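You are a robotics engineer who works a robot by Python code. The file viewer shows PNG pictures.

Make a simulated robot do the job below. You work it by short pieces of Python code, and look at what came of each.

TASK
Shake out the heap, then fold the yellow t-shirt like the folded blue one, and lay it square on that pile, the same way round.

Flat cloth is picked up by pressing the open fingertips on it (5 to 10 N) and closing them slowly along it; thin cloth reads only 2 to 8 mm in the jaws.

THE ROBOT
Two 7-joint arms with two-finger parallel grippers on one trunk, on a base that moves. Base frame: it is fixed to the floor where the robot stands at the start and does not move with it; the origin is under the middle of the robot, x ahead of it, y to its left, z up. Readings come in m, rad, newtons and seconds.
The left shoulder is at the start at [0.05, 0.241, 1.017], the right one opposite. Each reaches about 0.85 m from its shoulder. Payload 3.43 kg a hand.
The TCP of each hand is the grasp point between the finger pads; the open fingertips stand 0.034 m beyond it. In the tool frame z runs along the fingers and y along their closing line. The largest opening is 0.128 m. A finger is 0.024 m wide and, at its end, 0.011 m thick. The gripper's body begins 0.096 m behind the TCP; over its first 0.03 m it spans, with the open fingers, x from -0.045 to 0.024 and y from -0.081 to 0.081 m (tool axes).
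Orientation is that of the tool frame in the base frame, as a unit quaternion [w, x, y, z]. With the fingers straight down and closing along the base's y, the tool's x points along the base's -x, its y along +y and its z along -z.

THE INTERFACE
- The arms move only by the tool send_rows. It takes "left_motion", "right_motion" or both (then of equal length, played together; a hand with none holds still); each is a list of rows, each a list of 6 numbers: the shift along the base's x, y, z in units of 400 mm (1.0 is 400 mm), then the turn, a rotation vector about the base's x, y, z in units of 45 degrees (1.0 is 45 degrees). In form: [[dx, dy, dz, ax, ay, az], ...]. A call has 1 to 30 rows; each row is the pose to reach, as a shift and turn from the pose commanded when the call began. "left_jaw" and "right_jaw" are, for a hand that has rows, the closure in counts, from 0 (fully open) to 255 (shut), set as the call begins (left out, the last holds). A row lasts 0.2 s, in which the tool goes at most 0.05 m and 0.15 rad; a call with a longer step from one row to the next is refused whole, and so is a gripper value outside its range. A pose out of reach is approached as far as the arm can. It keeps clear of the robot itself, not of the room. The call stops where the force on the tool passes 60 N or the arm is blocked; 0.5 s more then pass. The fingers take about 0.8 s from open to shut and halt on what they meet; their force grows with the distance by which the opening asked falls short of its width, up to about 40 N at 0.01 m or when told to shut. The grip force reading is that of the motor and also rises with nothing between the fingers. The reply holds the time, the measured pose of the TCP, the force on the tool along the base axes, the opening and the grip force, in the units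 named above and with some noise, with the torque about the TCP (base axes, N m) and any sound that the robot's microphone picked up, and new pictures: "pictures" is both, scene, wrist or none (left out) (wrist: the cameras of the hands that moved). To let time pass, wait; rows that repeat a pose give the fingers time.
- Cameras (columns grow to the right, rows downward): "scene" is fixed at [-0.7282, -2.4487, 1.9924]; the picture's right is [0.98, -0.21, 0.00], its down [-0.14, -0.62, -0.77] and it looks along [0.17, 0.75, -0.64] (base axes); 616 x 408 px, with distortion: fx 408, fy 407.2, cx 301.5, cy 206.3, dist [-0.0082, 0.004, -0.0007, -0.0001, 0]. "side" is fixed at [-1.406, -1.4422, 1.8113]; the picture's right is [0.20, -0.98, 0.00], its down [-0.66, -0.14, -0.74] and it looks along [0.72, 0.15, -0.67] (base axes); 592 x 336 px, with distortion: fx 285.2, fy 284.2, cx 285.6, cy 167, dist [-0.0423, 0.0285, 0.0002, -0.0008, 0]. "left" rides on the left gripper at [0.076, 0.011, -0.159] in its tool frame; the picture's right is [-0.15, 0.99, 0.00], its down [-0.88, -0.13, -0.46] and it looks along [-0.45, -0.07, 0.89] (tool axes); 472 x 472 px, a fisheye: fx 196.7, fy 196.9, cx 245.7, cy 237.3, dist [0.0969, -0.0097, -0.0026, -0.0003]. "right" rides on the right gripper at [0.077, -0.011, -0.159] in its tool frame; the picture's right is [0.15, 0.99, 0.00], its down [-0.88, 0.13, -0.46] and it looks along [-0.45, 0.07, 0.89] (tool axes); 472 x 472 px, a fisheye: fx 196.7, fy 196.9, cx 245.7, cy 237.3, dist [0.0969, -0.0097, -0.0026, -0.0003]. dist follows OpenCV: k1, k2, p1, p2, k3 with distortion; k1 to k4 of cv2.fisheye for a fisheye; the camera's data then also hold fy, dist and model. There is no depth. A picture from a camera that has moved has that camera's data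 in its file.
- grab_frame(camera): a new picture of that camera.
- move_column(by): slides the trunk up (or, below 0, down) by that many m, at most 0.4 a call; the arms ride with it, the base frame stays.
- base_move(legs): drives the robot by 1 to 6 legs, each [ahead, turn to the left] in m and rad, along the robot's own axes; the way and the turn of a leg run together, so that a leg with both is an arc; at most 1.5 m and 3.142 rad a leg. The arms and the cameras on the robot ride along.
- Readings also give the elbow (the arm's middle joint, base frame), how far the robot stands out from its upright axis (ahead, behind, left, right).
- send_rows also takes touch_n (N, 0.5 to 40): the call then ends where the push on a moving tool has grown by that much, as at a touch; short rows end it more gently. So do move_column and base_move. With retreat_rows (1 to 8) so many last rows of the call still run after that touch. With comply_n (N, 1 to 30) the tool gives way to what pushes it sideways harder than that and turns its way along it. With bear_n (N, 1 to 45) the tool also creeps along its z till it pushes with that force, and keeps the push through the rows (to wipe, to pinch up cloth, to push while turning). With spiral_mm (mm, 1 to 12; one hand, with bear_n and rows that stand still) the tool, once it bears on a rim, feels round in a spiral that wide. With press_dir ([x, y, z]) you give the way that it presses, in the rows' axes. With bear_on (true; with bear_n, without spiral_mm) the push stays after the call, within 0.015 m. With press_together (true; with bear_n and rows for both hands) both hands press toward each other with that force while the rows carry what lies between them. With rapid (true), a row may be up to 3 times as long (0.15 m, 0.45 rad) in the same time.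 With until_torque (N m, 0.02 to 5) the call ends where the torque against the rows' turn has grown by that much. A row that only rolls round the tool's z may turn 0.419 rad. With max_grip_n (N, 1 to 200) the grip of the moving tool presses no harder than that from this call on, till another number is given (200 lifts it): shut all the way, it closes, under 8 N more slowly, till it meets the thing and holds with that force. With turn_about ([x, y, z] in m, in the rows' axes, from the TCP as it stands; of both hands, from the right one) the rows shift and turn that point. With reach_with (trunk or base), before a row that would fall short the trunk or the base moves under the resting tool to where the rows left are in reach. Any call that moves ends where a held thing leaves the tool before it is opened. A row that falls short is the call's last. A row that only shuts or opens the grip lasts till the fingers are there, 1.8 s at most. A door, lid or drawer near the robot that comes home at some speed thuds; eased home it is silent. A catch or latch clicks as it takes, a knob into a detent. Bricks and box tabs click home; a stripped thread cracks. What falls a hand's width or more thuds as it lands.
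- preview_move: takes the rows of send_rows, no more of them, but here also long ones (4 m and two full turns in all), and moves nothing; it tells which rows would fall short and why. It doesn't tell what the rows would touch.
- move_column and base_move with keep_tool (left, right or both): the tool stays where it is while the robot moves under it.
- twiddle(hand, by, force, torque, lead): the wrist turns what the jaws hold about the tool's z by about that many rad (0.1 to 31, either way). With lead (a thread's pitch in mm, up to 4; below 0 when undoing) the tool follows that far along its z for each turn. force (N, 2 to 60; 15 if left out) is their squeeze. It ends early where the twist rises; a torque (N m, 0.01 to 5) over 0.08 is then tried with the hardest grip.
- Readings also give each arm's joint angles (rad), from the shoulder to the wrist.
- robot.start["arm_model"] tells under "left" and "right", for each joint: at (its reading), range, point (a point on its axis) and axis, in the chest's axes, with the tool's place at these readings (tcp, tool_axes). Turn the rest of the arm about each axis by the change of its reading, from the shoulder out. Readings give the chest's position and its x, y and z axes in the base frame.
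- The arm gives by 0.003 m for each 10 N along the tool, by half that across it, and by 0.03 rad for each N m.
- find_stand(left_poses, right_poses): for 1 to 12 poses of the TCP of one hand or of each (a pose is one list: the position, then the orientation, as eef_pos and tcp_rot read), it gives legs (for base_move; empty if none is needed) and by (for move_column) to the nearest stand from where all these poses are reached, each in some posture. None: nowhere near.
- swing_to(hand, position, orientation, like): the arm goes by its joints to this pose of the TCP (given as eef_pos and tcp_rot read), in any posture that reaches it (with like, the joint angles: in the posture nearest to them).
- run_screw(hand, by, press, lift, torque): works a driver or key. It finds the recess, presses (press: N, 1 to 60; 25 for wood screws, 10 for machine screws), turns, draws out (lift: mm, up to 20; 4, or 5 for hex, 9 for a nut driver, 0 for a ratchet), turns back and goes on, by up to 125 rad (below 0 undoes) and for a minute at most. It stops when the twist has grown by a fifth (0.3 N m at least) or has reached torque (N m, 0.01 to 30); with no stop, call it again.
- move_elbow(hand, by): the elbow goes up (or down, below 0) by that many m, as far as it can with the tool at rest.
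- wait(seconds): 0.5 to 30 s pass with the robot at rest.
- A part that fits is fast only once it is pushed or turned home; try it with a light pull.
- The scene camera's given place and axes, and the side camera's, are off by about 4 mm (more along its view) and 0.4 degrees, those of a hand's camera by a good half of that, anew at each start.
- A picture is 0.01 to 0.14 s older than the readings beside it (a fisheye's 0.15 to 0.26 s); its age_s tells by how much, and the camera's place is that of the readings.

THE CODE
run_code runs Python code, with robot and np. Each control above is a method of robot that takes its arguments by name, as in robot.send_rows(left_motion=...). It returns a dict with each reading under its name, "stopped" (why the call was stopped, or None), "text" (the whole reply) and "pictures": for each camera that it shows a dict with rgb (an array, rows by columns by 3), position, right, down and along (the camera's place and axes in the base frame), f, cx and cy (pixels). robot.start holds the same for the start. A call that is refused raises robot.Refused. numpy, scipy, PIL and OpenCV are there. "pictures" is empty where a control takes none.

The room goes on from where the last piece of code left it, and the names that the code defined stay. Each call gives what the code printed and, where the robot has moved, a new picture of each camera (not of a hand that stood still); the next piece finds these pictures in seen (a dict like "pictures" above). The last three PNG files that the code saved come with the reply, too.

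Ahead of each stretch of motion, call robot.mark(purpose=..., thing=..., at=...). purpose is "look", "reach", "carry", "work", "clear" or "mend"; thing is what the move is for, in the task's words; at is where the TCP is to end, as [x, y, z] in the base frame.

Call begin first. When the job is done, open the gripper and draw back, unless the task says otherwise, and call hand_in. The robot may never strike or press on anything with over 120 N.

Request:
begin()

```text
The code runs in /workdir/runs/start0.
time: 0.0
left_eef_pos: [0.4133, 0.1529, 1.0237]
left_tcp_rot: [0.001, -0.001, 1.0, 0.002]
left_wrist_force: [0.0, 0.0, 0.0]
left_moment: [0.0, 0.0, 0.0]
left_finger_gap: 0.128
left_grasp_force: 0.2
left_joint angles: [2.367, 0.578, -1.854, 1.639, -0.911, 1.712, -2.128]
left_elbow: [0.243, 0.394, 1.206]
right_eef_pos: [0.3313, -0.1701, 1.0924]
right_tcp_rot: [0.001, -0.001, 1.0, -0.001]
right_wrist_force: [0.0, 0.0, 0.0]
right_moment: [0.0, 0.0, 0.0]
right_finger_gap: 0.128
right_grasp_force: 0.0
right_joint angles: [2.719, 0.628, -1.984, 1.733, -0.651, 1.775, -2.14]
right_elbow: [0.165, -0.408, 1.252]
trunk travel left (down, up): [-0.188, 0.213]
robot x, y, heading: [-0.0017, -0.0005, 0.001]
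stands out: [0.46, 0.28, 0.46, 0.48]
chest position: [0.0, 0.0, 1.0168]
chest axes: [[1.0, 0.0, 0.0], [0.0, 1.0, 0.0], [0.0, 0.0, 1.0]]
at 0 s; pictures: scene, right, left, side
```

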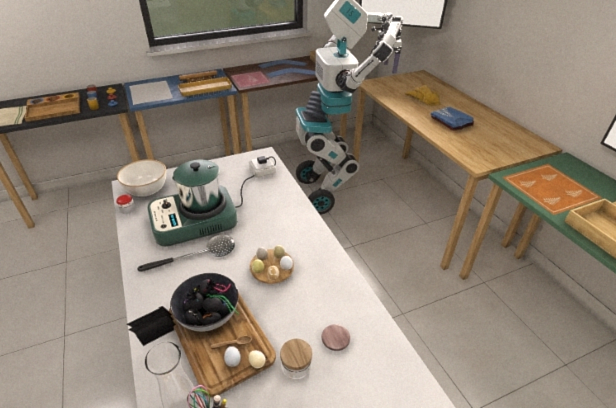

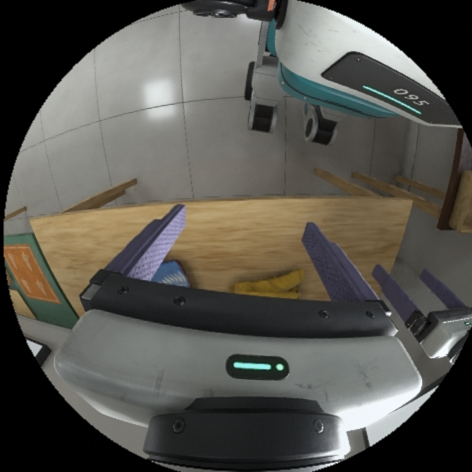

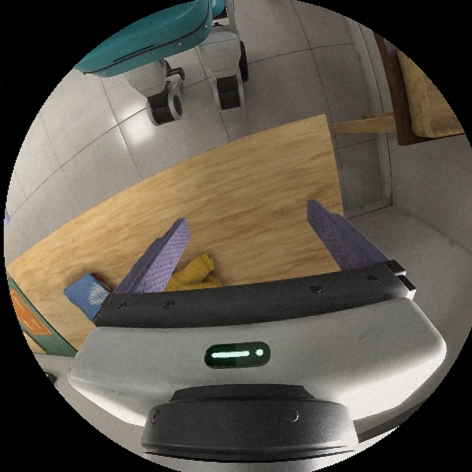

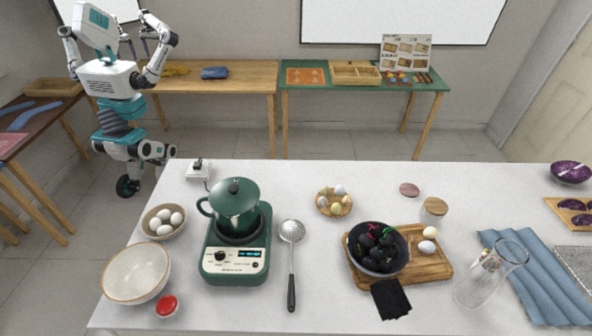

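```python
import cv2, json
from PIL import Image
S=robot.start
print([k for k in S.keys()])
for k,p in S['pictures'].items():
    print(k,{a:(b if a!='rgb' else b.shape) for a,b in p.items()})
print(S['arm_model'])
def up(p,box,s,name):
    im=Image.fromarray(p['rgb']).crop(box); im=im.resize((im.width*s,im.height*s),Image.LANCZOS); im.save(name)
up(S['pictures']['scene'],(350,50,570,200),5,'a.png')
up(S['pictures']['side'],(120,40,300,110),6,'b.png')
up(S['pictures']['left'],(20,200,260,360),4,'c.png')
```

```text
['stopped', 'text', 'time', 'left_eef_pos', 'left_tcp_rot', 'left_wrist_force', 'left_moment', 'left_finger_gap', 'left_grasp_force', 'left_joint angles', 'left_elbow', 'right_eef_pos', 'right_tcp_rot', 'right_wrist_force', 'right_moment', 'right_finger_gap', 'right_grasp_force', 'right_joint angles', 'right_elbow', 'trunk travel left (down, up)', 'robot x, y, heading', 'stands out', 'chest position', 'chest axes', 'pictures', 'arm_model']
scene {'position': array([-0.7282, -2.4487,  1.9924]), 'right': array([ 0.9767, -0.2146,  0.    ]), 'down': array([-0.1369, -0.6232, -0.77  ]), 'along': array([ 0.1652,  0.752 , -0.6381]), 'f': 408.0, 'cx': 301.5, 'cy': 206.3, 'fy': 407.2, 'dist': array([-0.0082,  0.004 , -0.0007, -0.0001,  0.    ]), 'model': 'radial', 'age_s': 0.104, 'rgb': (408, 616, 3)}
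right {'position': array([ 0.2547, -0.1814,  1.2515]), 'right': array([-0.1491,  0.9888, -0.0022]), 'down': array([0.879 , 0.1335, 0.4577]), 'along': array([ 0.4529,  0.0662, -0.889 ]), 'f': 196.7, 'cx': 245.7, 'cy': 237.3, 'fy': 196.9, 'dist': array([ 0.0969, -0.0097, -0.0026, -0.0003]), 'model': 'fisheye', 'age_s': 0.192, 'rgb': (472, 472, 3)}
left {'position': array([0.3353, 0.1634, 1.1833]), 'right': array([0.1445, 0.9895, 0.004 ]), 'down': array([ 0.8799, -0.1303,  0.4569]), 'along': array([ 0.4527, -0.0625, -0.8895]), 'f': 196.7, 'cx': 245.7, 'cy': 237.3, 'fy': 196.9, 'dist': array([ 0.0969, -0.0097, -0.0026, -0.0003]), 'model': 'fisheye', 'age_s': 0.174, 'rgb': (472, 472, 3)}
side {'position': array([-1.406 , -1.4422,  1.8113]), 'right': array([ 0.2028, -0.9792,  0.    ]), 'down': array([-0.6607, -0.1368, -0.738 ]), 'along': array([ 0.7227,  0.1497, -0.6748]), 'f': 285.2, 'cx': 285.6, 'cy': 167.0, 'fy': 284.2, 'dist': array([-0.0423,  0.0285,  0.0002, -0.0008,  0.    ]), 'model': 'radial', 'age_s': 0.117, 'rgb': (336, 592, 3)}
{'left': {'at': [2.36684, 0.57735, -1.85337, 1.63886, -0.91124, 1.71182, -2.12791], 'range': [[-1.15192, 2.96706], [-0.40143, 2.56563], [-2.56563, 2.56563], [0.03491, 2.51327], [-2.86234, 2.86234], [-2.00713, 2.00713], [-3.00197, 3.00197]], 'point': [[0.05, 0.1767, 0.0], [0.05, 0.2411, 0.0], [0.1045, 0.2919, 0.0557], [0.243, 0.3942, 0.1892], [0.3059, 0.3234, 0.2147], [0.4129, 0.152, 0.2429], [0.413, 0.1522, 0.1879]], 'axis': [[0.0, -1.0, 0.0], [-0.7146, 0.0, 0.6996], [-0.5862, -0.5458, -0.5988], [0.5798, 0.2336, -0.7806], [-0.5247, 0.84, -0.1383], [0.8479, 0.5302, 0.0034], [-0.0017, -0.0037, 1.0]], 'slides': [False, False, False, False, False, False, False], 'tcp': [0.4133, 0.1529, 0.0069], 'tool_axes': [[-1.0, -0.0017, -0.0017], [-0.0017, 1.0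, 0.0037], [0.0017, 0.0037, -1.0]]}, 'right': {'at': [2.71905, 0.62762, -1.98392, 1.73311, -0.65048, 1.77483, -2.13995], 'range': [[-1.15192, 2.96706], [-0.40143, 2.56563], [-2.56563, 2.56563], [0.03491, 2.51327], [-2.86234, 2.86234], [-2.00713, 2.00713], [-3.00197, 3.00197]], 'point': [[0.05, -0.1768, 0.0], [0.05, -0.2412, 0.0], [0.0809, -0.2958, 0.0687], [0.1646, -0.4084, 0.2354], [0.2235, -0.3382, 0.2704], [0.3307, -0.1696, 0.3117], [0.3308, -0.1697, 0.2567]], 'axis': [[0.0, -1.0, 0.0], [0.912, 0.0, -0.4101], [0.3319, -0.5872, 0.7382], [-0.7386, 0.325, 0.5906], [0.5254, 0.8265, 0.2023], [-0.8436, 0.537, -0.0031], [0.0025, -0.0019, -1.0]], 'slides': [False, False, False, False, False, False, False], 'tcp': [0.3313, -0.1701, 0.0757], 'tool_axes': [[-1.0, -0.0023, -0.0025], [-0.0023, 1.0, -0.0019], [0.0025, -0.0019, -1.0]]}}
at 0 s; pictures: a.png, b.png, c.png
```

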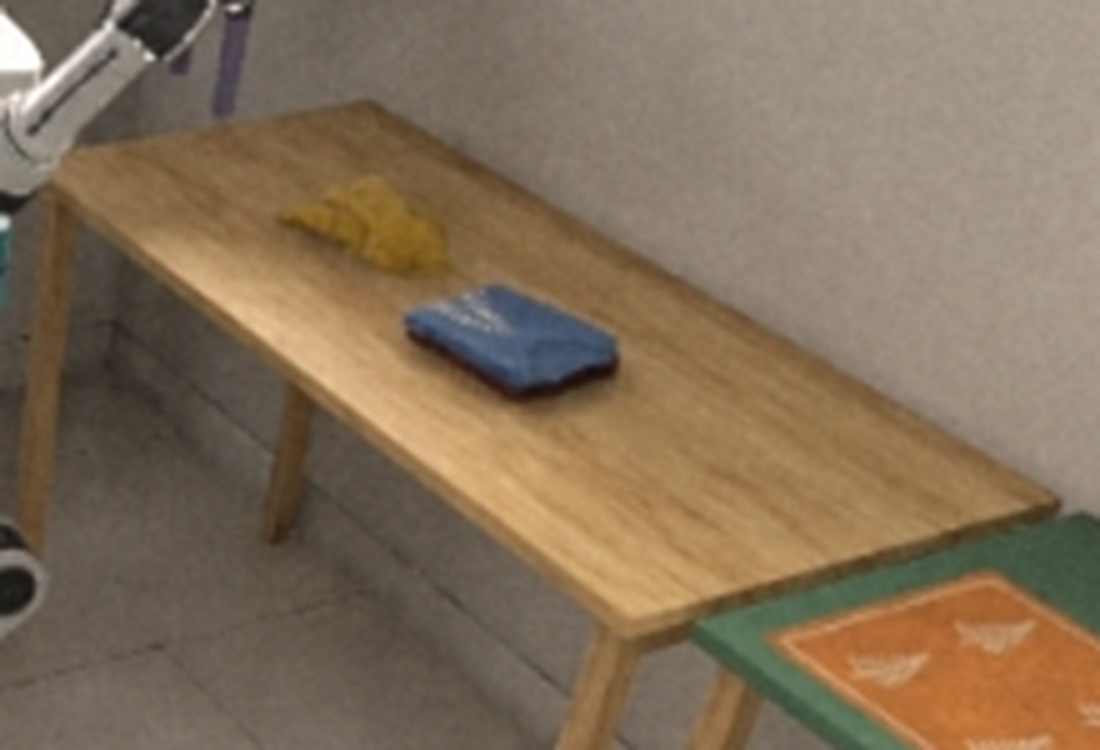

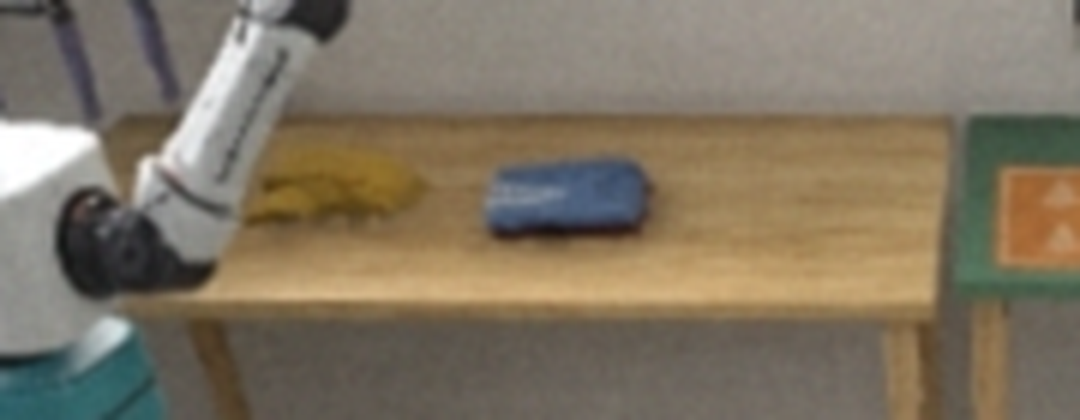

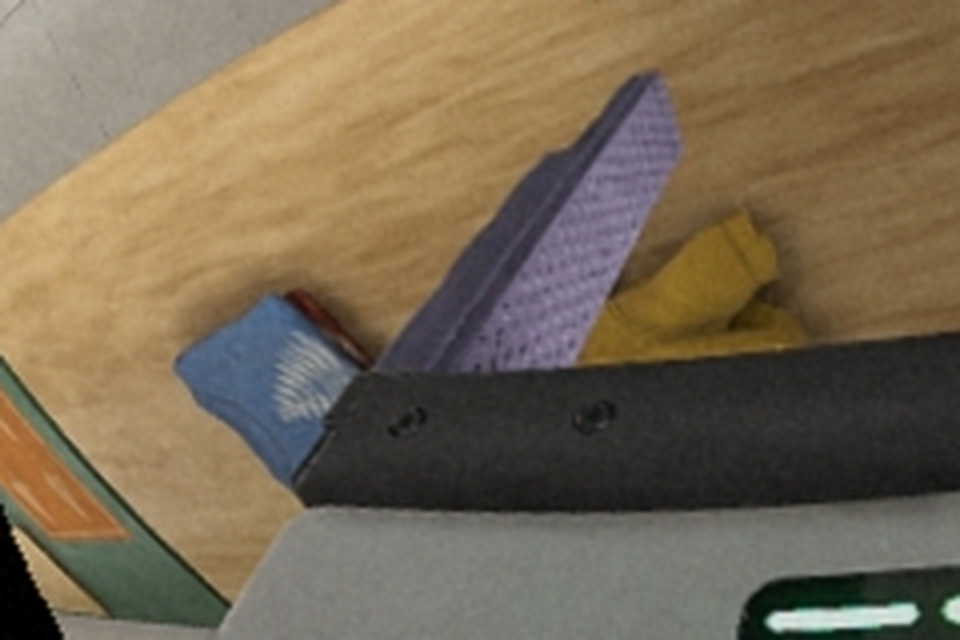

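```python
def Rm(p): return np.array([p['right'],p['down'],p['along']])
def Km(p): return np.array([[p['f'],0,p['cx']],[0,p.get('fy',p['f']),p['cy']],[0,0,1.]])
def ray(p,u,v):
    pt=np.array([[[u,v]]],float)
    if p['model']=='fisheye':
        x=(u-p['cx'])/p['f']; y=(v-p['cy'])/p['fy']; rd=np.hypot(x,y); k=p['dist']
        th=rd
        for _ in range(30):
            f=th*(1+k[0]*th**2+k[1]*th**4+k[2]*th**6+k[3]*th**8)-rd
            df=1+3*k[0]*th**2+5*k[1]*th**4+7*k[2]*th**6+9*k[3]*th**8
            th-=f/df
        d=np.array([np.sin(th)*x/max(rd,1e-9),np.sin(th)*y/max(rd,1e-9),np.cos(th)])
    else:
        n=cv2.undistortPoints(pt,Km(p),np.array(p['dist']))[0,0]; d=np.array([n[0],n[1],1])
    d=Rm(p).T@d
    return np.array(p['position']),d/np.linalg.norm(d)
def proj(p,P):
    P=np.asarray(P,float); sh=P.shape[:-1]; Q=(P.reshape(-1,3)-p['position'])@Rm(p).T
    k=p['dist']
    if p['model']=='fisheye':
        r=np.hypot(Q[:,0],Q[:,1])+1e-12; th=np.arctan2(r,Q[:,2])
        rd=th*(1+k[0]*th**2+k[1]*th**4+k[2]*th**6+k[3]*th**8)
        x=rd*Q[:,0]/r; y=rd*Q[:,1]/r
        x[th>1.4]=1e3
    else:
        a=Q[:,0]/Q[:,2]; b=Q[:,1]/Q[:,2]; r2=a*a+b*b; s=1+k[0]*r2+k[1]*r2**2+k[4]*r2**3
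        x=a*s+2*k[2]*a*b+k[3]*(r2+2*a*a); y=b*s+k[2]*(r2+2*b*b)+2*k[3]*a*b
    return np.stack([x*p['f']+p['cx'],y*p['fy']+p['cy']],-1).reshape(sh+(2,))
def onz(p,u,v,z):
    o,d=ray(p,u,v); return o+d*(z-o[2])/d[2]
def tri(*obs):
    A=np.zeros((3,3));b=np.zeros(3);rs=[ray(*o) for o in obs]
    for o,d in rs:
        M=np.eye(3)-np.outer(d,d);A+=M;b+=M@o
    X=np.linalg.solve(A,b)
    return X,[round(float(np.linalg.norm(np.cross(X-o,d))),4) for o,d in rs]
P=S['pictures']
np.set_printoptions(precision=4,suppress=True)
print('near right',tri((P['scene'],350+625/5,50+625/5),(P['side'],120+935/6,40+303/6),(P['right'],31,217)))
print('far right',tri((P['scene'],350+1058/5,50+498/5),(P['side'],120+950/6,40+117/6)))
print('near left',tri((P['scene'],350+50/5,50+165/5),(P['left'],326,114),(P['right'],412,199)))
print('far left',tri((P['scene'],350+368/5,50+100/5),(P['side'],120+120/6,40+117/6)))
```

```text
near right (array([ 0.533 , -0.9549,  0.771 ]), [0.0113, 0.0117, 0.006])
far right (array([ 1.1098, -0.8538,  0.787 ]), [0.0011, 0.0011])
near left (array([0.3056, 0.3249, 0.7694]), [0.0228, 0.0127, 0.0102])
far left (array([0.8816, 0.4163, 0.7793]), [0.0018, 0.0018])
at 0 s; pictures: none, as the robot has not moved
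```

```python
ZT=0.775
from PIL import ImageDraw
def top(p,x0,x1,y0,y1,z=None,res=1000,name=None,grid=0.05,pts=()):
    z=ZT if z is None else z
    W=int((y1-y0)*res);H=int((x1-x0)*res)
    ys=y1-(np.arange(W)+.5)/res; xs=x1-(np.arange(H)+.5)/res
    X,Y=np.meshgrid(xs,ys,indexing='ij')
    uv=proj(p,np.stack([X,Y,np.full_like(X,z)],-1)).astype(np.float32)
    im=cv2.remap(p['rgb'],uv[...,0],uv[...,1],cv2.INTER_CUBIC)
    im=Image.fromarray(im); d=ImageDraw.Draw(im)
    if grid:
        for x in np.arange(np.ceil(x0/grid)*grid,x1,grid):
            r=(x1-x)*res; d.text((2,r-5),'%.2f'%x,fill=(255,255,255))
            for y in np.arange(np.ceil(y0/grid)*grid,y1,grid):
                c=(y1-y)*res; d.line([c-3,r,c+3,r],fill=(255,255,255)); d.line([c,r-3,c,r+3],fill=(255,255,255))
        for y in np.arange(np.ceil(y0/grid)*grid,y1,grid):
            d.text(((y1-y)*res-12,2),'%.2f'%y,fill=(255,255,255))
    for q in pts:
        c=(y1-q[1])*res; r=(x1-q[0])*res; d.ellipse([c-4,r-4,c+4,r+4],outline=(255,0,0))
    if name: im.save(name)
    return im
def stack(ims,name,horiz=False):
    if horiz:
        o=Image.new('RGB',(sum(i.width for i in ims),max(i.height for i in ims)));x=0
        for i in ims:o.paste(i,(x,0));x+=i.width
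    else:
        o=Image.new('RGB',(max(i.width for i in ims),sum(i.height for i in ims)));y=0
        for i in ims:o.paste(i,(0,y));y+=i.height
    o.save(name)
stack([top(P[c],0.25,1.15,-1.0,0.5,res=700,grid=0.1) for c in ['scene','side']],'a.png')
stack([top(P[c],0.25,1.15,-1.0,0.5,res=700,grid=0.1) for c in ['left','right']],'b.png')
```

```text
at 0 s; pictures: a.png, b.png
```

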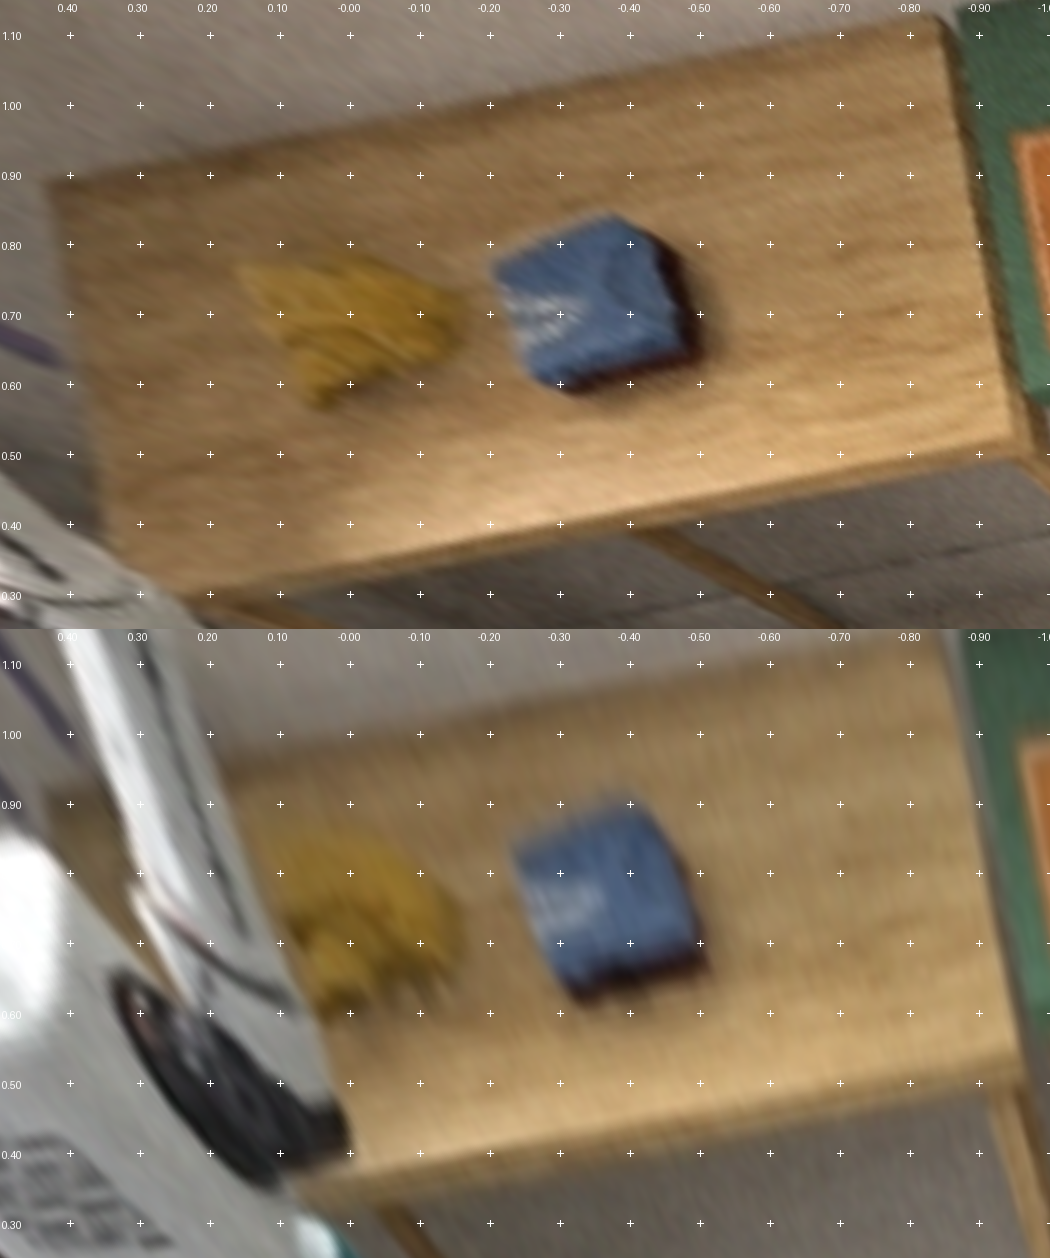

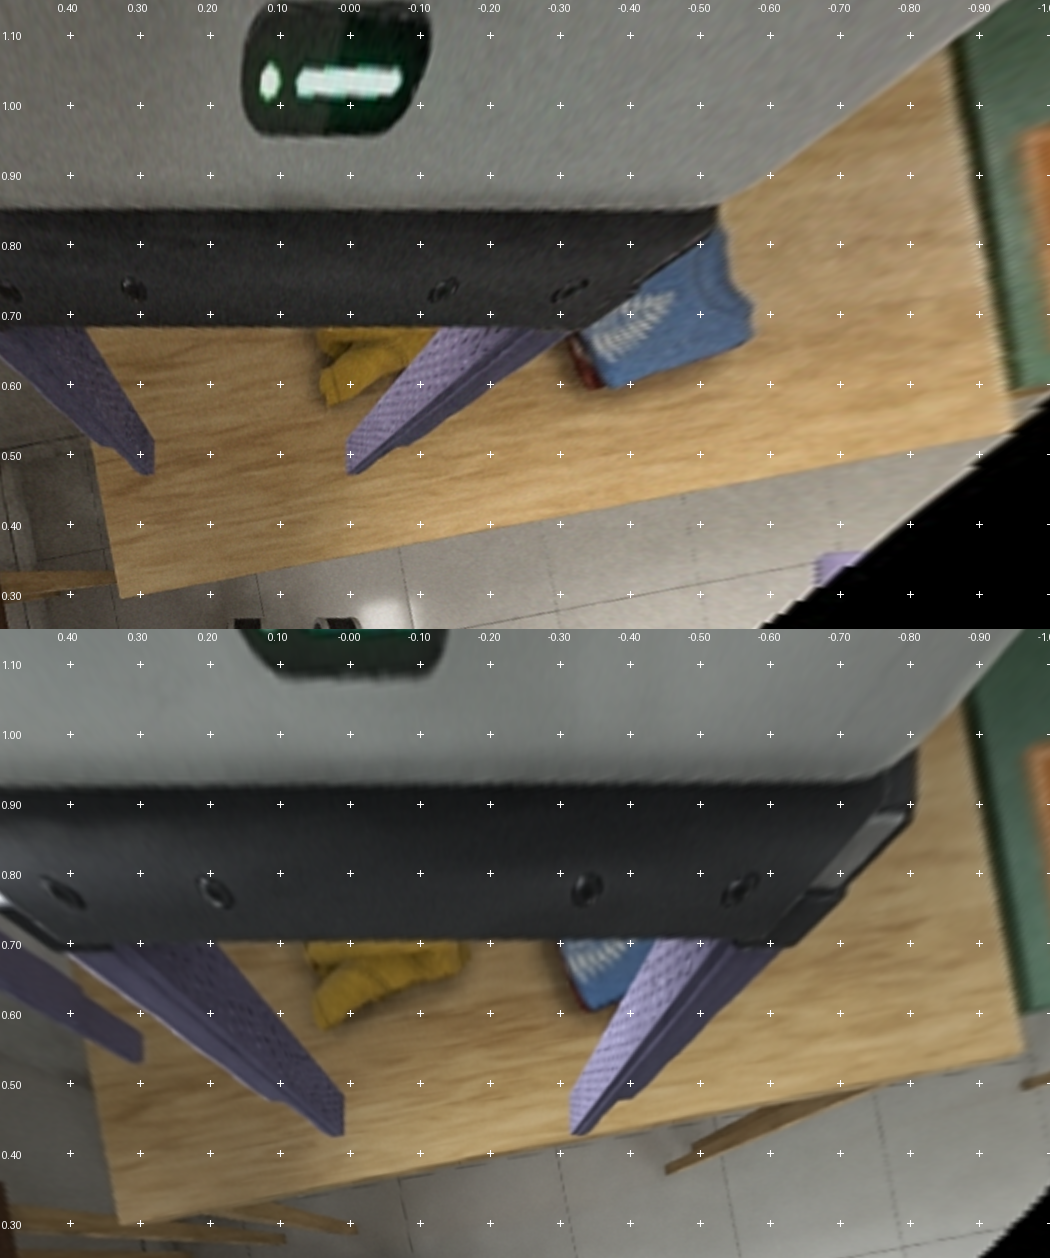

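```python
def ov(p,box,s,pts,name):
    im=Image.fromarray(p['rgb']).crop(box); im=im.resize((im.width*s,im.height*s),Image.LANCZOS); d=ImageDraw.Draw(im)
    for q,l in pts:
        u,v=proj(p,np.array(q,float)); u=(u+.5-box[0])*s; v=(v+.5-box[1])*s
        d.ellipse([u-2,v-2,u+2,v+2],fill=(255,0,0)); d.text((u+3,v-4),l,fill=(255,255,0))
    if name: im.save(name)
    return im
pts=[([x,0,z],'%.1f,%.2f'%(x,z)) for x in (0,0.1,0.2,0.3) for z in (0.3,0.5,0.65,0.775,0.9)]
ov(P['scene'],(270,0,430,225),5,pts,'a.png')
ov(P['side'],(50,0,210,210),5,pts,'b.png')
q=[0,0,1,0]
print(robot.find_stand(left_poses=[[0.68,0.0,0.81]+q],right_poses=[[0.68,-0.05,0.81]+q])['text'])
```

```text
legs: [[0.0, -0.588], [0.2704, 0.0], [0.0, 0.85]]
by: 0.1
at 0 s; pictures: scene, side, a.png, b.png
```

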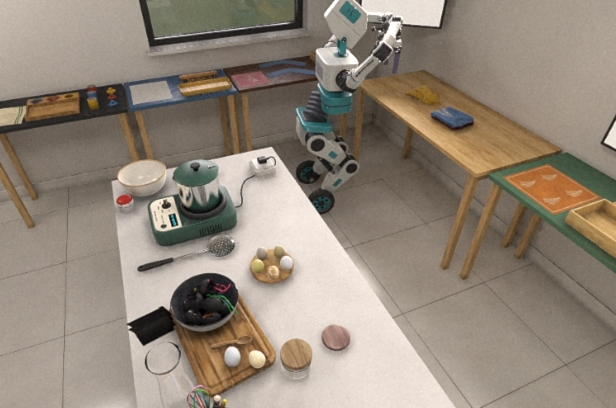

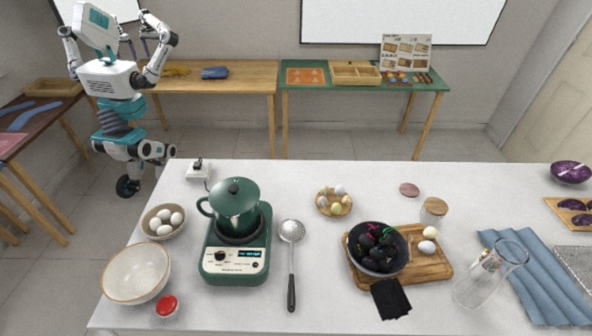

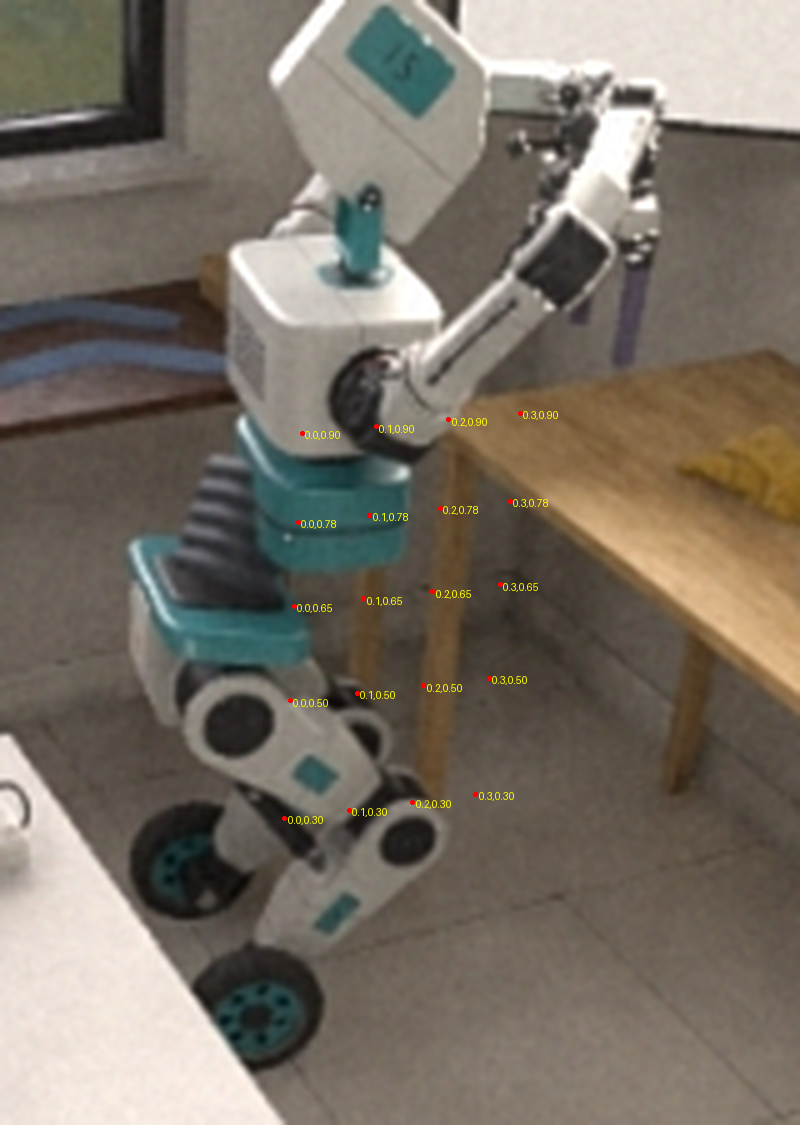

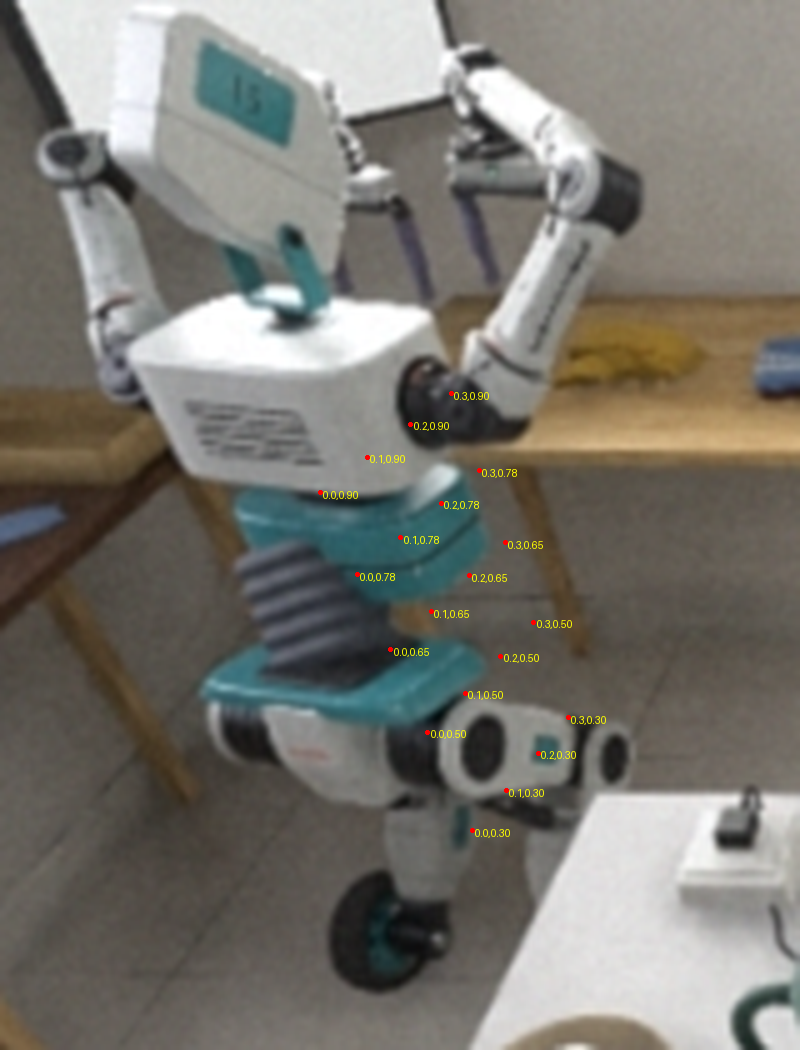

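```python
a=top(P['left'],-0.15,0.45,-0.35,0.45,z=0.76,res=800,grid=0.05)
b=top(P['right'],-0.15,0.45,-0.35,0.45,z=0.76,res=800,grid=0.05)
stack([a,b],'a.png',True)
a=top(P['left'],-0.15,0.55,-0.35,0.55,z=0.33,res=700,grid=0.05)
b=top(P['right'],-0.15,0.55,-0.35,0.55,z=0.33,res=700,grid=0.05)
stack([a,b],'b.png',True)
```

```text
at 0 s; pictures: a.png, b.png
```

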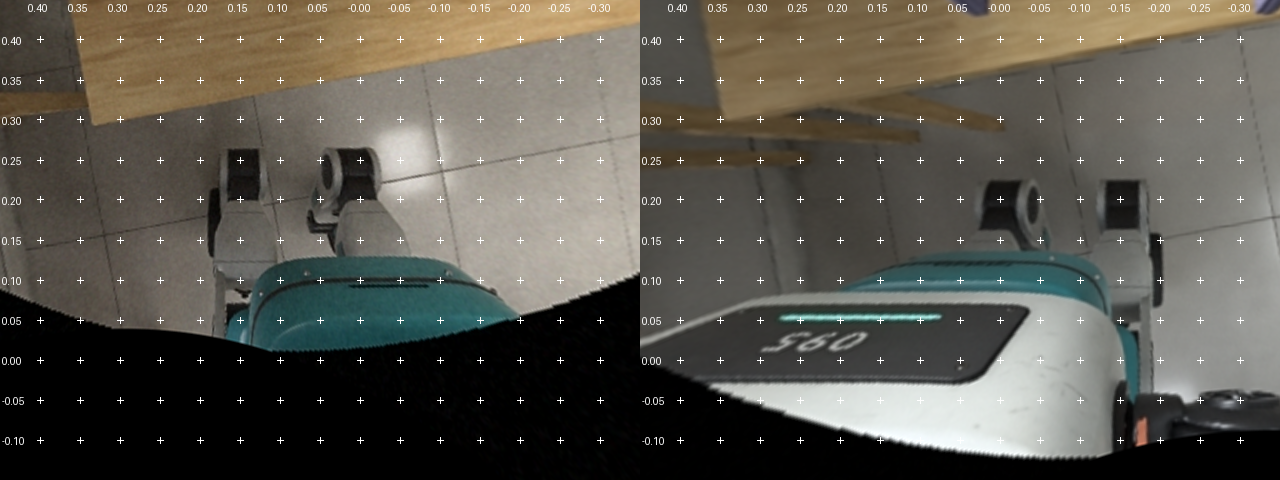

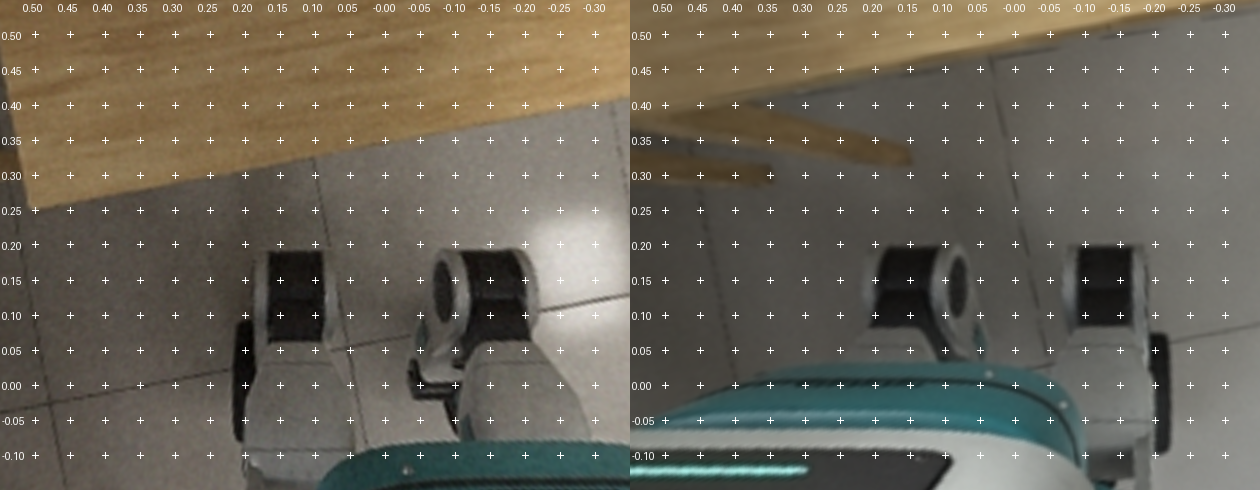

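```python
TH=np.radians(10.5); U=np.array([np.cos(TH),np.sin(TH),0]); V=np.array([-np.sin(TH),np.cos(TH),0]); Zv=np.array([0,0,1.])
C0=np.array([0.297,0.328,0])
goal=C0-0.195*U-0.38*V
d=goal[:2]-np.array([-0.0017,-0.0005]); ang=np.arctan2(d[1],d[0]); arc=2*(TH-ang); L=np.linalg.norm(d)*(arc/2)/np.sin(arc/2)
print(goal,TH-arc,L,arc)
robot.mark(purpose="reach",thing="yellow t-shirt heap",at=[0.55,0.145,1.02])
r=robot.base_move(legs=[[0,float(TH-arc-0.001)],[float(L),float(arc)]])
print(r['text'])
```

```text
[ 0.1745 -0.0812  0.    ] -1.0419180378833637 0.2064771770624189 1.2251776093427682
time: 6.2
left_eef_pos: [0.556, 0.1415, 1.0238]
left_tcp_rot: [0.001, -0.09, 0.996, 0.002]
left_wrist_force: [-0.4, 1.9, 0.7]
left_moment: [-0.37, -0.09, 0.09]
left_finger_gap: 0.128
left_grasp_force: 0.0
left_joint angles: [2.365, 0.579, -1.85, 1.641, -0.913, 1.714, -2.126]
left_elbow: [0.346, 0.349, 1.206]
right_eef_pos: [0.5325, -0.1911, 1.0923]
right_tcp_rot: [0.001, -0.09, 0.996, -0.001]
right_wrist_force: [0.4, -1.2, -1.3]
right_moment: [0.28, -0.01, -0.06]
right_finger_gap: 0.128
right_grasp_force: 0.1
right_joint angles: [2.716, 0.628, -1.981, 1.733, -0.653, 1.775, -2.138]
right_elbow: [0.411, -0.455, 1.252]
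trunk travel left (down, up): [-0.188, 0.213]
robot x, y, heading: [0.1782, -0.0786, 0.173]
stands out: [0.46, 0.28, 0.46, 0.48]
chest position: [0.1764, -0.0822, 1.0168]
chest axes: [[0.9843, 0.1764, 0.0002], [-0.1764, 0.9843, 0.0], [-0.0002, -0.0001, 1.0]]
at 6 s; pictures: scene, right, left, side
```

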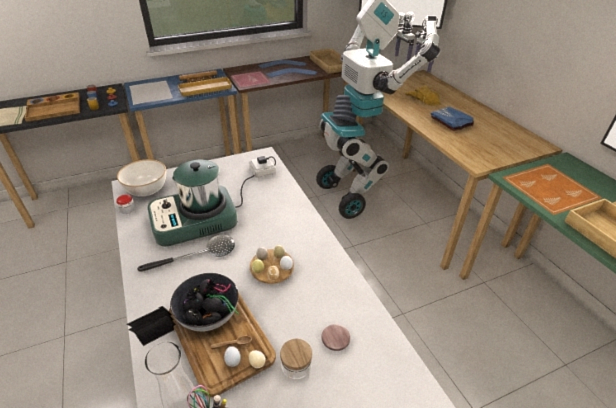

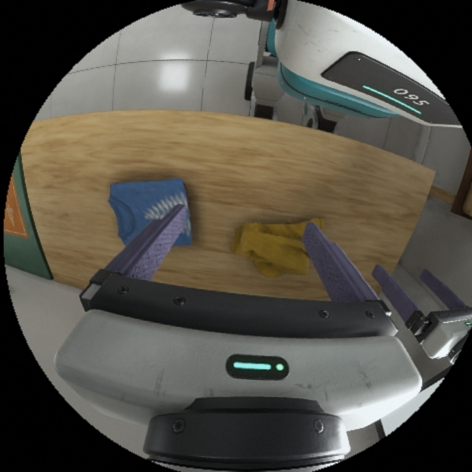

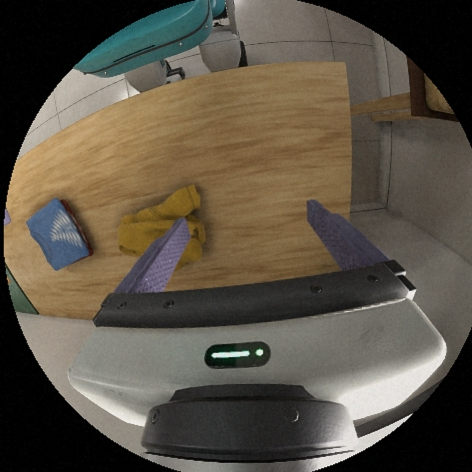

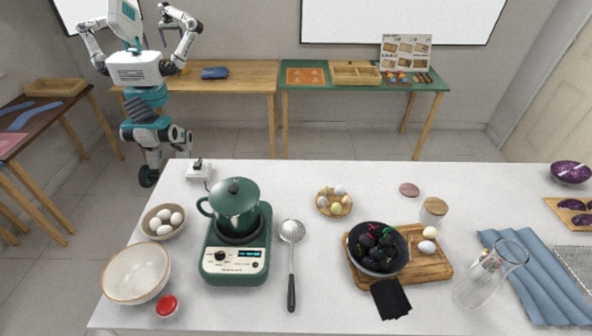

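```python
O=goal.copy(); RW=np.array([U,V,Zv]).T
def W2B(p): return O+np.asarray(p,float)@RW.T
def B2W(p): return (np.asarray(p,float)-O)@RW
def toW(p):
    q=dict(p); q['position']=B2W(p['position'])
    for k in('right','down','along'): q[k]=np.asarray(p[k])@RW
    return q
def shot(c,n=5):
    fs=[robot.grab_frame(camera=c)['pictures'][c] for _ in range(n)]
    q=dict(fs[-1]); q['rgb']=np.mean([f['rgb'].astype(float) for f in fs],0).round().astype(np.uint8)
    for k in('position','right','down','along'): q[k]=np.mean([f[k] for f in fs],0)
    return toW(q)
def enh(im,g=1.6):
    a=np.asarray(im).astype(np.float32); b=cv2.GaussianBlur(a,(0,0),25)
    return Image.fromarray(np.clip(b*1.15+(a-b)*g,0,255).astype(np.uint8))
L0=shot('left');R0=shot('right');Sc0=shot('scene')
print(L0['position'],R0['position'])
stack([enh(top(p,0.35,0.7,-0.6,0.15,z=0.79,res=1600)) for p in(L0,R0)],'a.png')
stack([top(p,0.1,0.85,-0.95,0.45,res=700,grid=0.1) for p in(L0,R0)],'b.png')
```

```text
[0.3376 0.1606 1.1833] [ 0.2555 -0.1844  1.2513]
at 6 s; pictures: a.png, b.png
```

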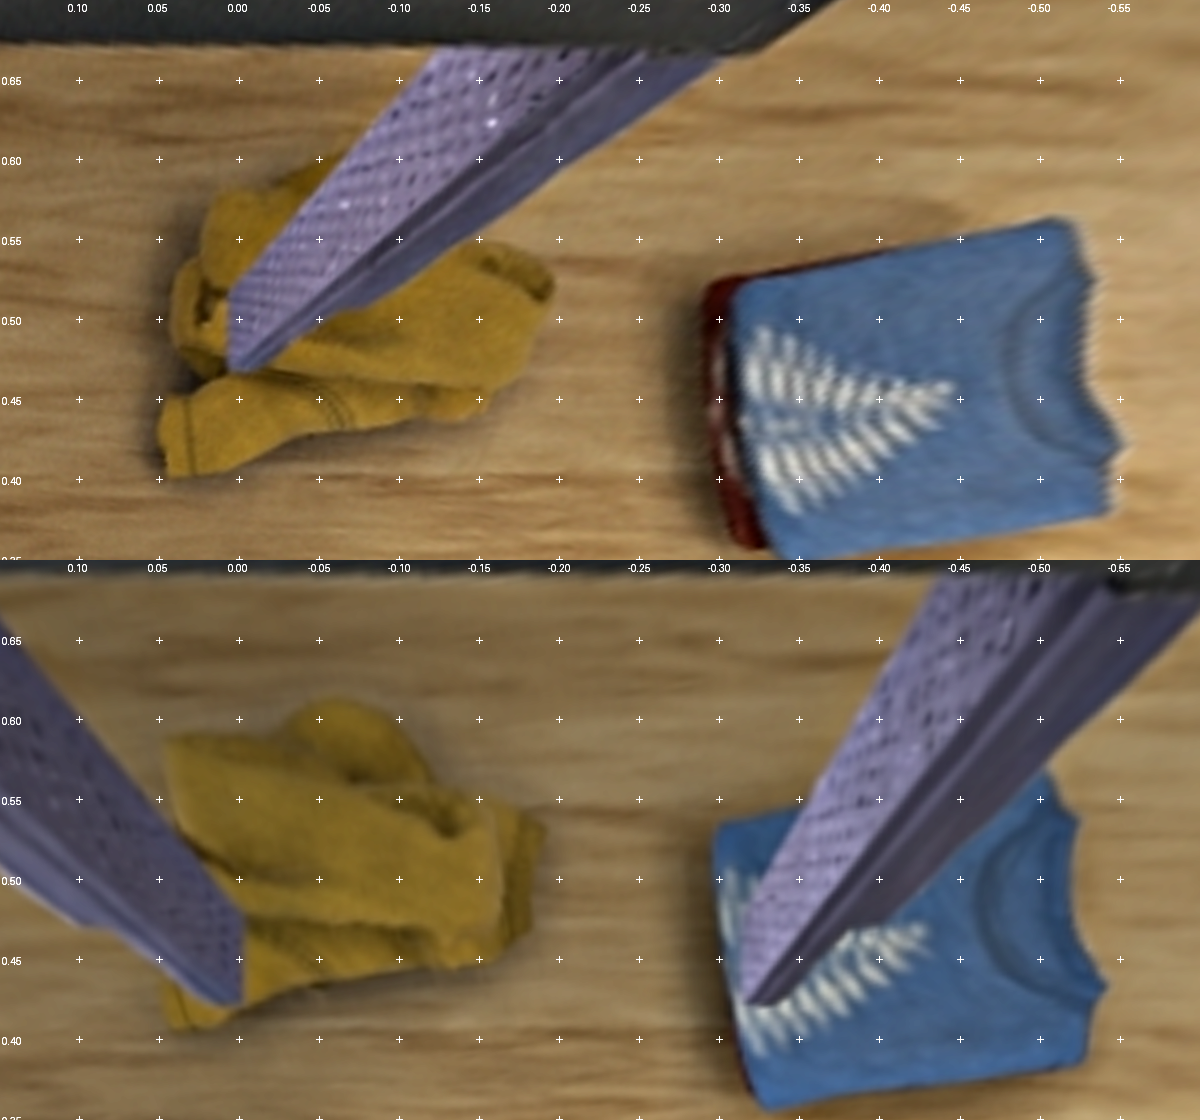

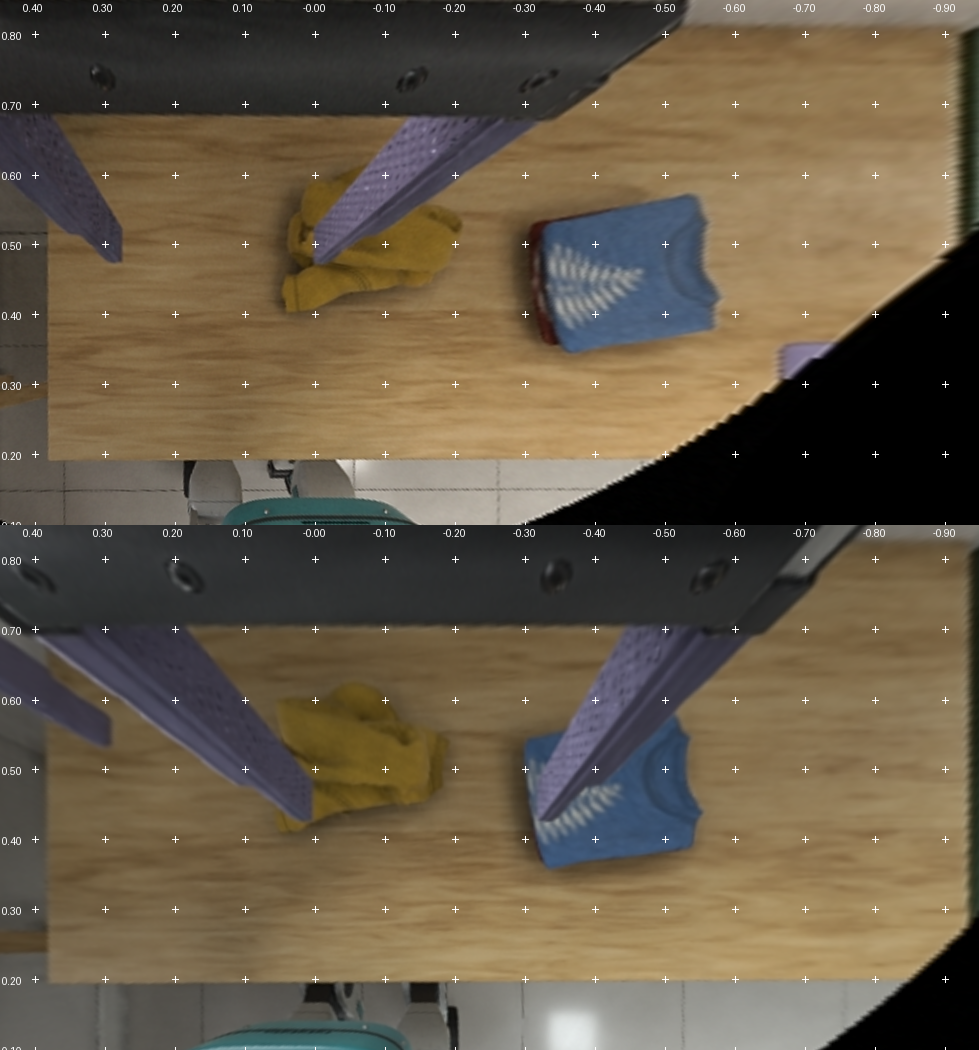

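```python
from scipy.spatial.transform import Rotation as Ro, Slerp
RWo=Ro.from_matrix(RW)
RD=Ro.from_matrix(np.diag([-1.,1,-1]))
def ori(yaw=0,pitch=0,roll=0,az=None):
    # yaw about z; pitch>0: fingertips lean away (+a); roll>0: fingertips lean to the left (+b); leans are in work axes
    return Ro.from_rotvec(np.radians([roll,-pitch,0]))*Ro.from_euler('z',yaw,degrees=True)*RD
last=r
def cur(h,rr=None):
    rr=rr or last
    q=rr[h+'_tcp_rot']; return B2W(rr[h+'_eef_pos']),RWo.inv()*Ro.from_quat([q[1],q[2],q[3],q[0]])
def rows_of(h,poses):
    p0,R0_=cur(h); out=[]
    for p,R in poses:
        dp=RW@(np.asarray(p,float)-p0); rv=RW@((R*R0_.inv()).as_rotvec())
        out.append([float(x) for x in list(dp/0.4)+list(rv/(np.pi/4))])
    return out
def dense(h,wps,smooth=True):
    p0,R0_=cur(h); ps=[p0];Rs=[R0_]
    for w in wps:
        ps.append(np.asarray(w[0],float)); Rs.append(w[1] if w[1] is not None else Rs[-1])
    return np.array(ps),Rs
def plan(L=None,R=None,step=0.035,rstep=0.12,ease=True,n=None):
    hs={h:dense(h,w) for h,w in(('left',L),('right',R)) if w}
    m=len(next(iter(hs.values()))[0])-1
    cost=np.zeros(m)
    for h,(ps,Rs) in hs.items():
        for i in range(m):
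            cost[i]=max(cost[i],np.linalg.norm(ps[i+1]-ps[i])/step,(Rs[i+1]*Rs[i].inv()).magnitude()/rstep,1e-3)
    T=np.r_[0,np.cumsum(cost)]
    N=n or max(1,int(np.ceil(T[-1]+(1 if ease else 0))))
    w=np.ones(N)
    if ease and N>2: w[0]=w[-1]=0.5
    ts=np.minimum(np.cumsum(w)/w.sum()*T[-1],T[-1])
    out={}
    for h,(ps,Rs) in hs.items():
        sl=Slerp(T,Ro.concatenate(Rs))
        out[h+'_motion']=rows_of(h,[(np.array([np.interp(t,T,ps[:,k]) for k in range(3)]),sl(t)) for t in ts])
    return out
def st(rr=None):
    rr=rr or last
    if rr['stopped']: print('STOPPED',rr['stopped'])
    for h in('left','right'):
        p,R=cur(h,rr); M=R.as_matrix()
        print(h,p,'z',M[:,2].round(2),'y',M[:,1].round(2),'F',(np.array(rr[h+'_wrist_force'])@RW).round(1),'gap',rr[h+'_finger_gap'],'g',rr[h+'_grasp_force'],'q',np.round(rr[h+'_joint angles'],2),'el',B2W(rr[h+'_elbow']).round(2))
    print('t',rr['time'],'chest',B2W(rr['chest position']))
def send(show=True,**kw):
    global last
    last=robot.send_rows(**kw)
    extra=[l for l in last['text'].split('\n') if not l.startswith(('left_','right_','time','trunk travel','robot x','stands out','chest'))]
    if extra: print('NOTE',extra)
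    if show: st()
    return last
def go(L=None,R=None,step=0.035,rstep=0.12,ease=True,n=None,hold=0,show=True,**kw):
    pl=plan(L,R,step,rstep,ease,n)
    for k in pl: pl[k]+= [pl[k][-1]]*hold
    return send(show=show,**pl,**kw)
def prev(L=None,R=None,step=0.035,rstep=0.12,n=None):
    print(robot.preview_move(**plan(L,R,step,rstep,n=n))['text'])
def mark(purpose,thing,at): robot.mark(purpose=purpose,thing=thing,at=[float(x) for x in W2B(at)])
def jaw(g): return int(round(np.clip(255*(1-g/0.128),0,255)))
Lw=[([0.465,0.01,0.91],ori())];Rw=[([0.49,-0.22,0.93],ori())]
prev(Lw,Rw)
```

```text
every row is in reach
at 6 s; pictures: scene, side
```

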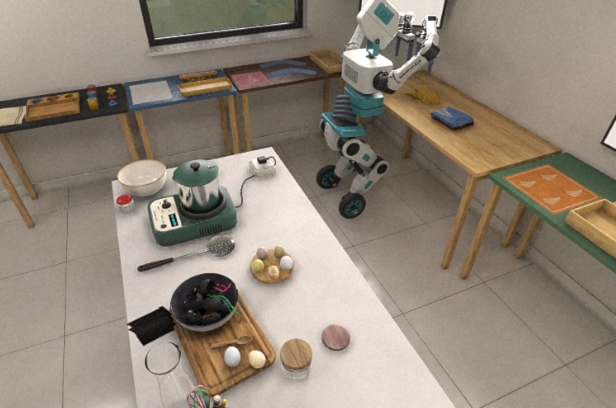

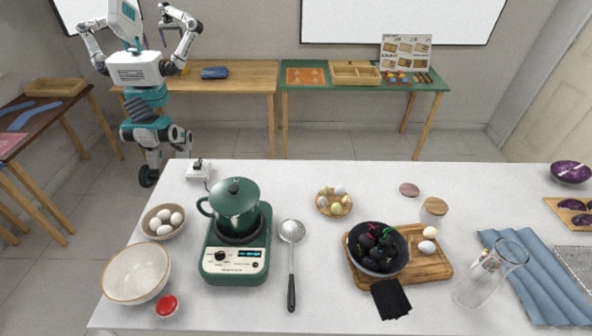

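```python
mark("reach","yellow t-shirt heap",Lw[0][0])
go(Lw,Rw)
L1=shot('left');R1=shot('right')
stack([enh(top(p,0.35,0.66,-0.3,0.12,z=0.79,res=2200)) for p in(L1,R1)],'a.png')
enh(top(R1,0.3,0.62,-0.6,-0.25,z=0.80,res=2200)).save('b.png')
```

```text
NOTE ["left joints allow a turn about the tool's z of: [1.047, -5.411]", "right joints allow a turn about the tool's z of: [5.585, -0.698]"]
left [0.4649 0.0104 0.9097] z [ 0.    0.01 -1.  ] y [0.01 1.   0.01] F [ 0.4  1.2 -0.3] gap 0.128 g 0.0 q [ 2.11  0.17 -1.9   1.42 -1.01  1.46 -2.02] el [0.32 0.27 1.17]
right [ 0.4908 -0.22    0.9293] z [-0. -0. -1.] y [ 0.  1. -0.] F [-0.1 -2.1  0.6] gap 0.128 g 0.0 q [ 2.28  0.61 -2.15  1.54 -1.    1.48 -2.41] el [ 0.26 -0.41  1.18]
t 8.3 chest [ 0.0019 -0.0012  1.0166]
at 8 s; pictures: scene, right, left, side, a.png, b.png
```

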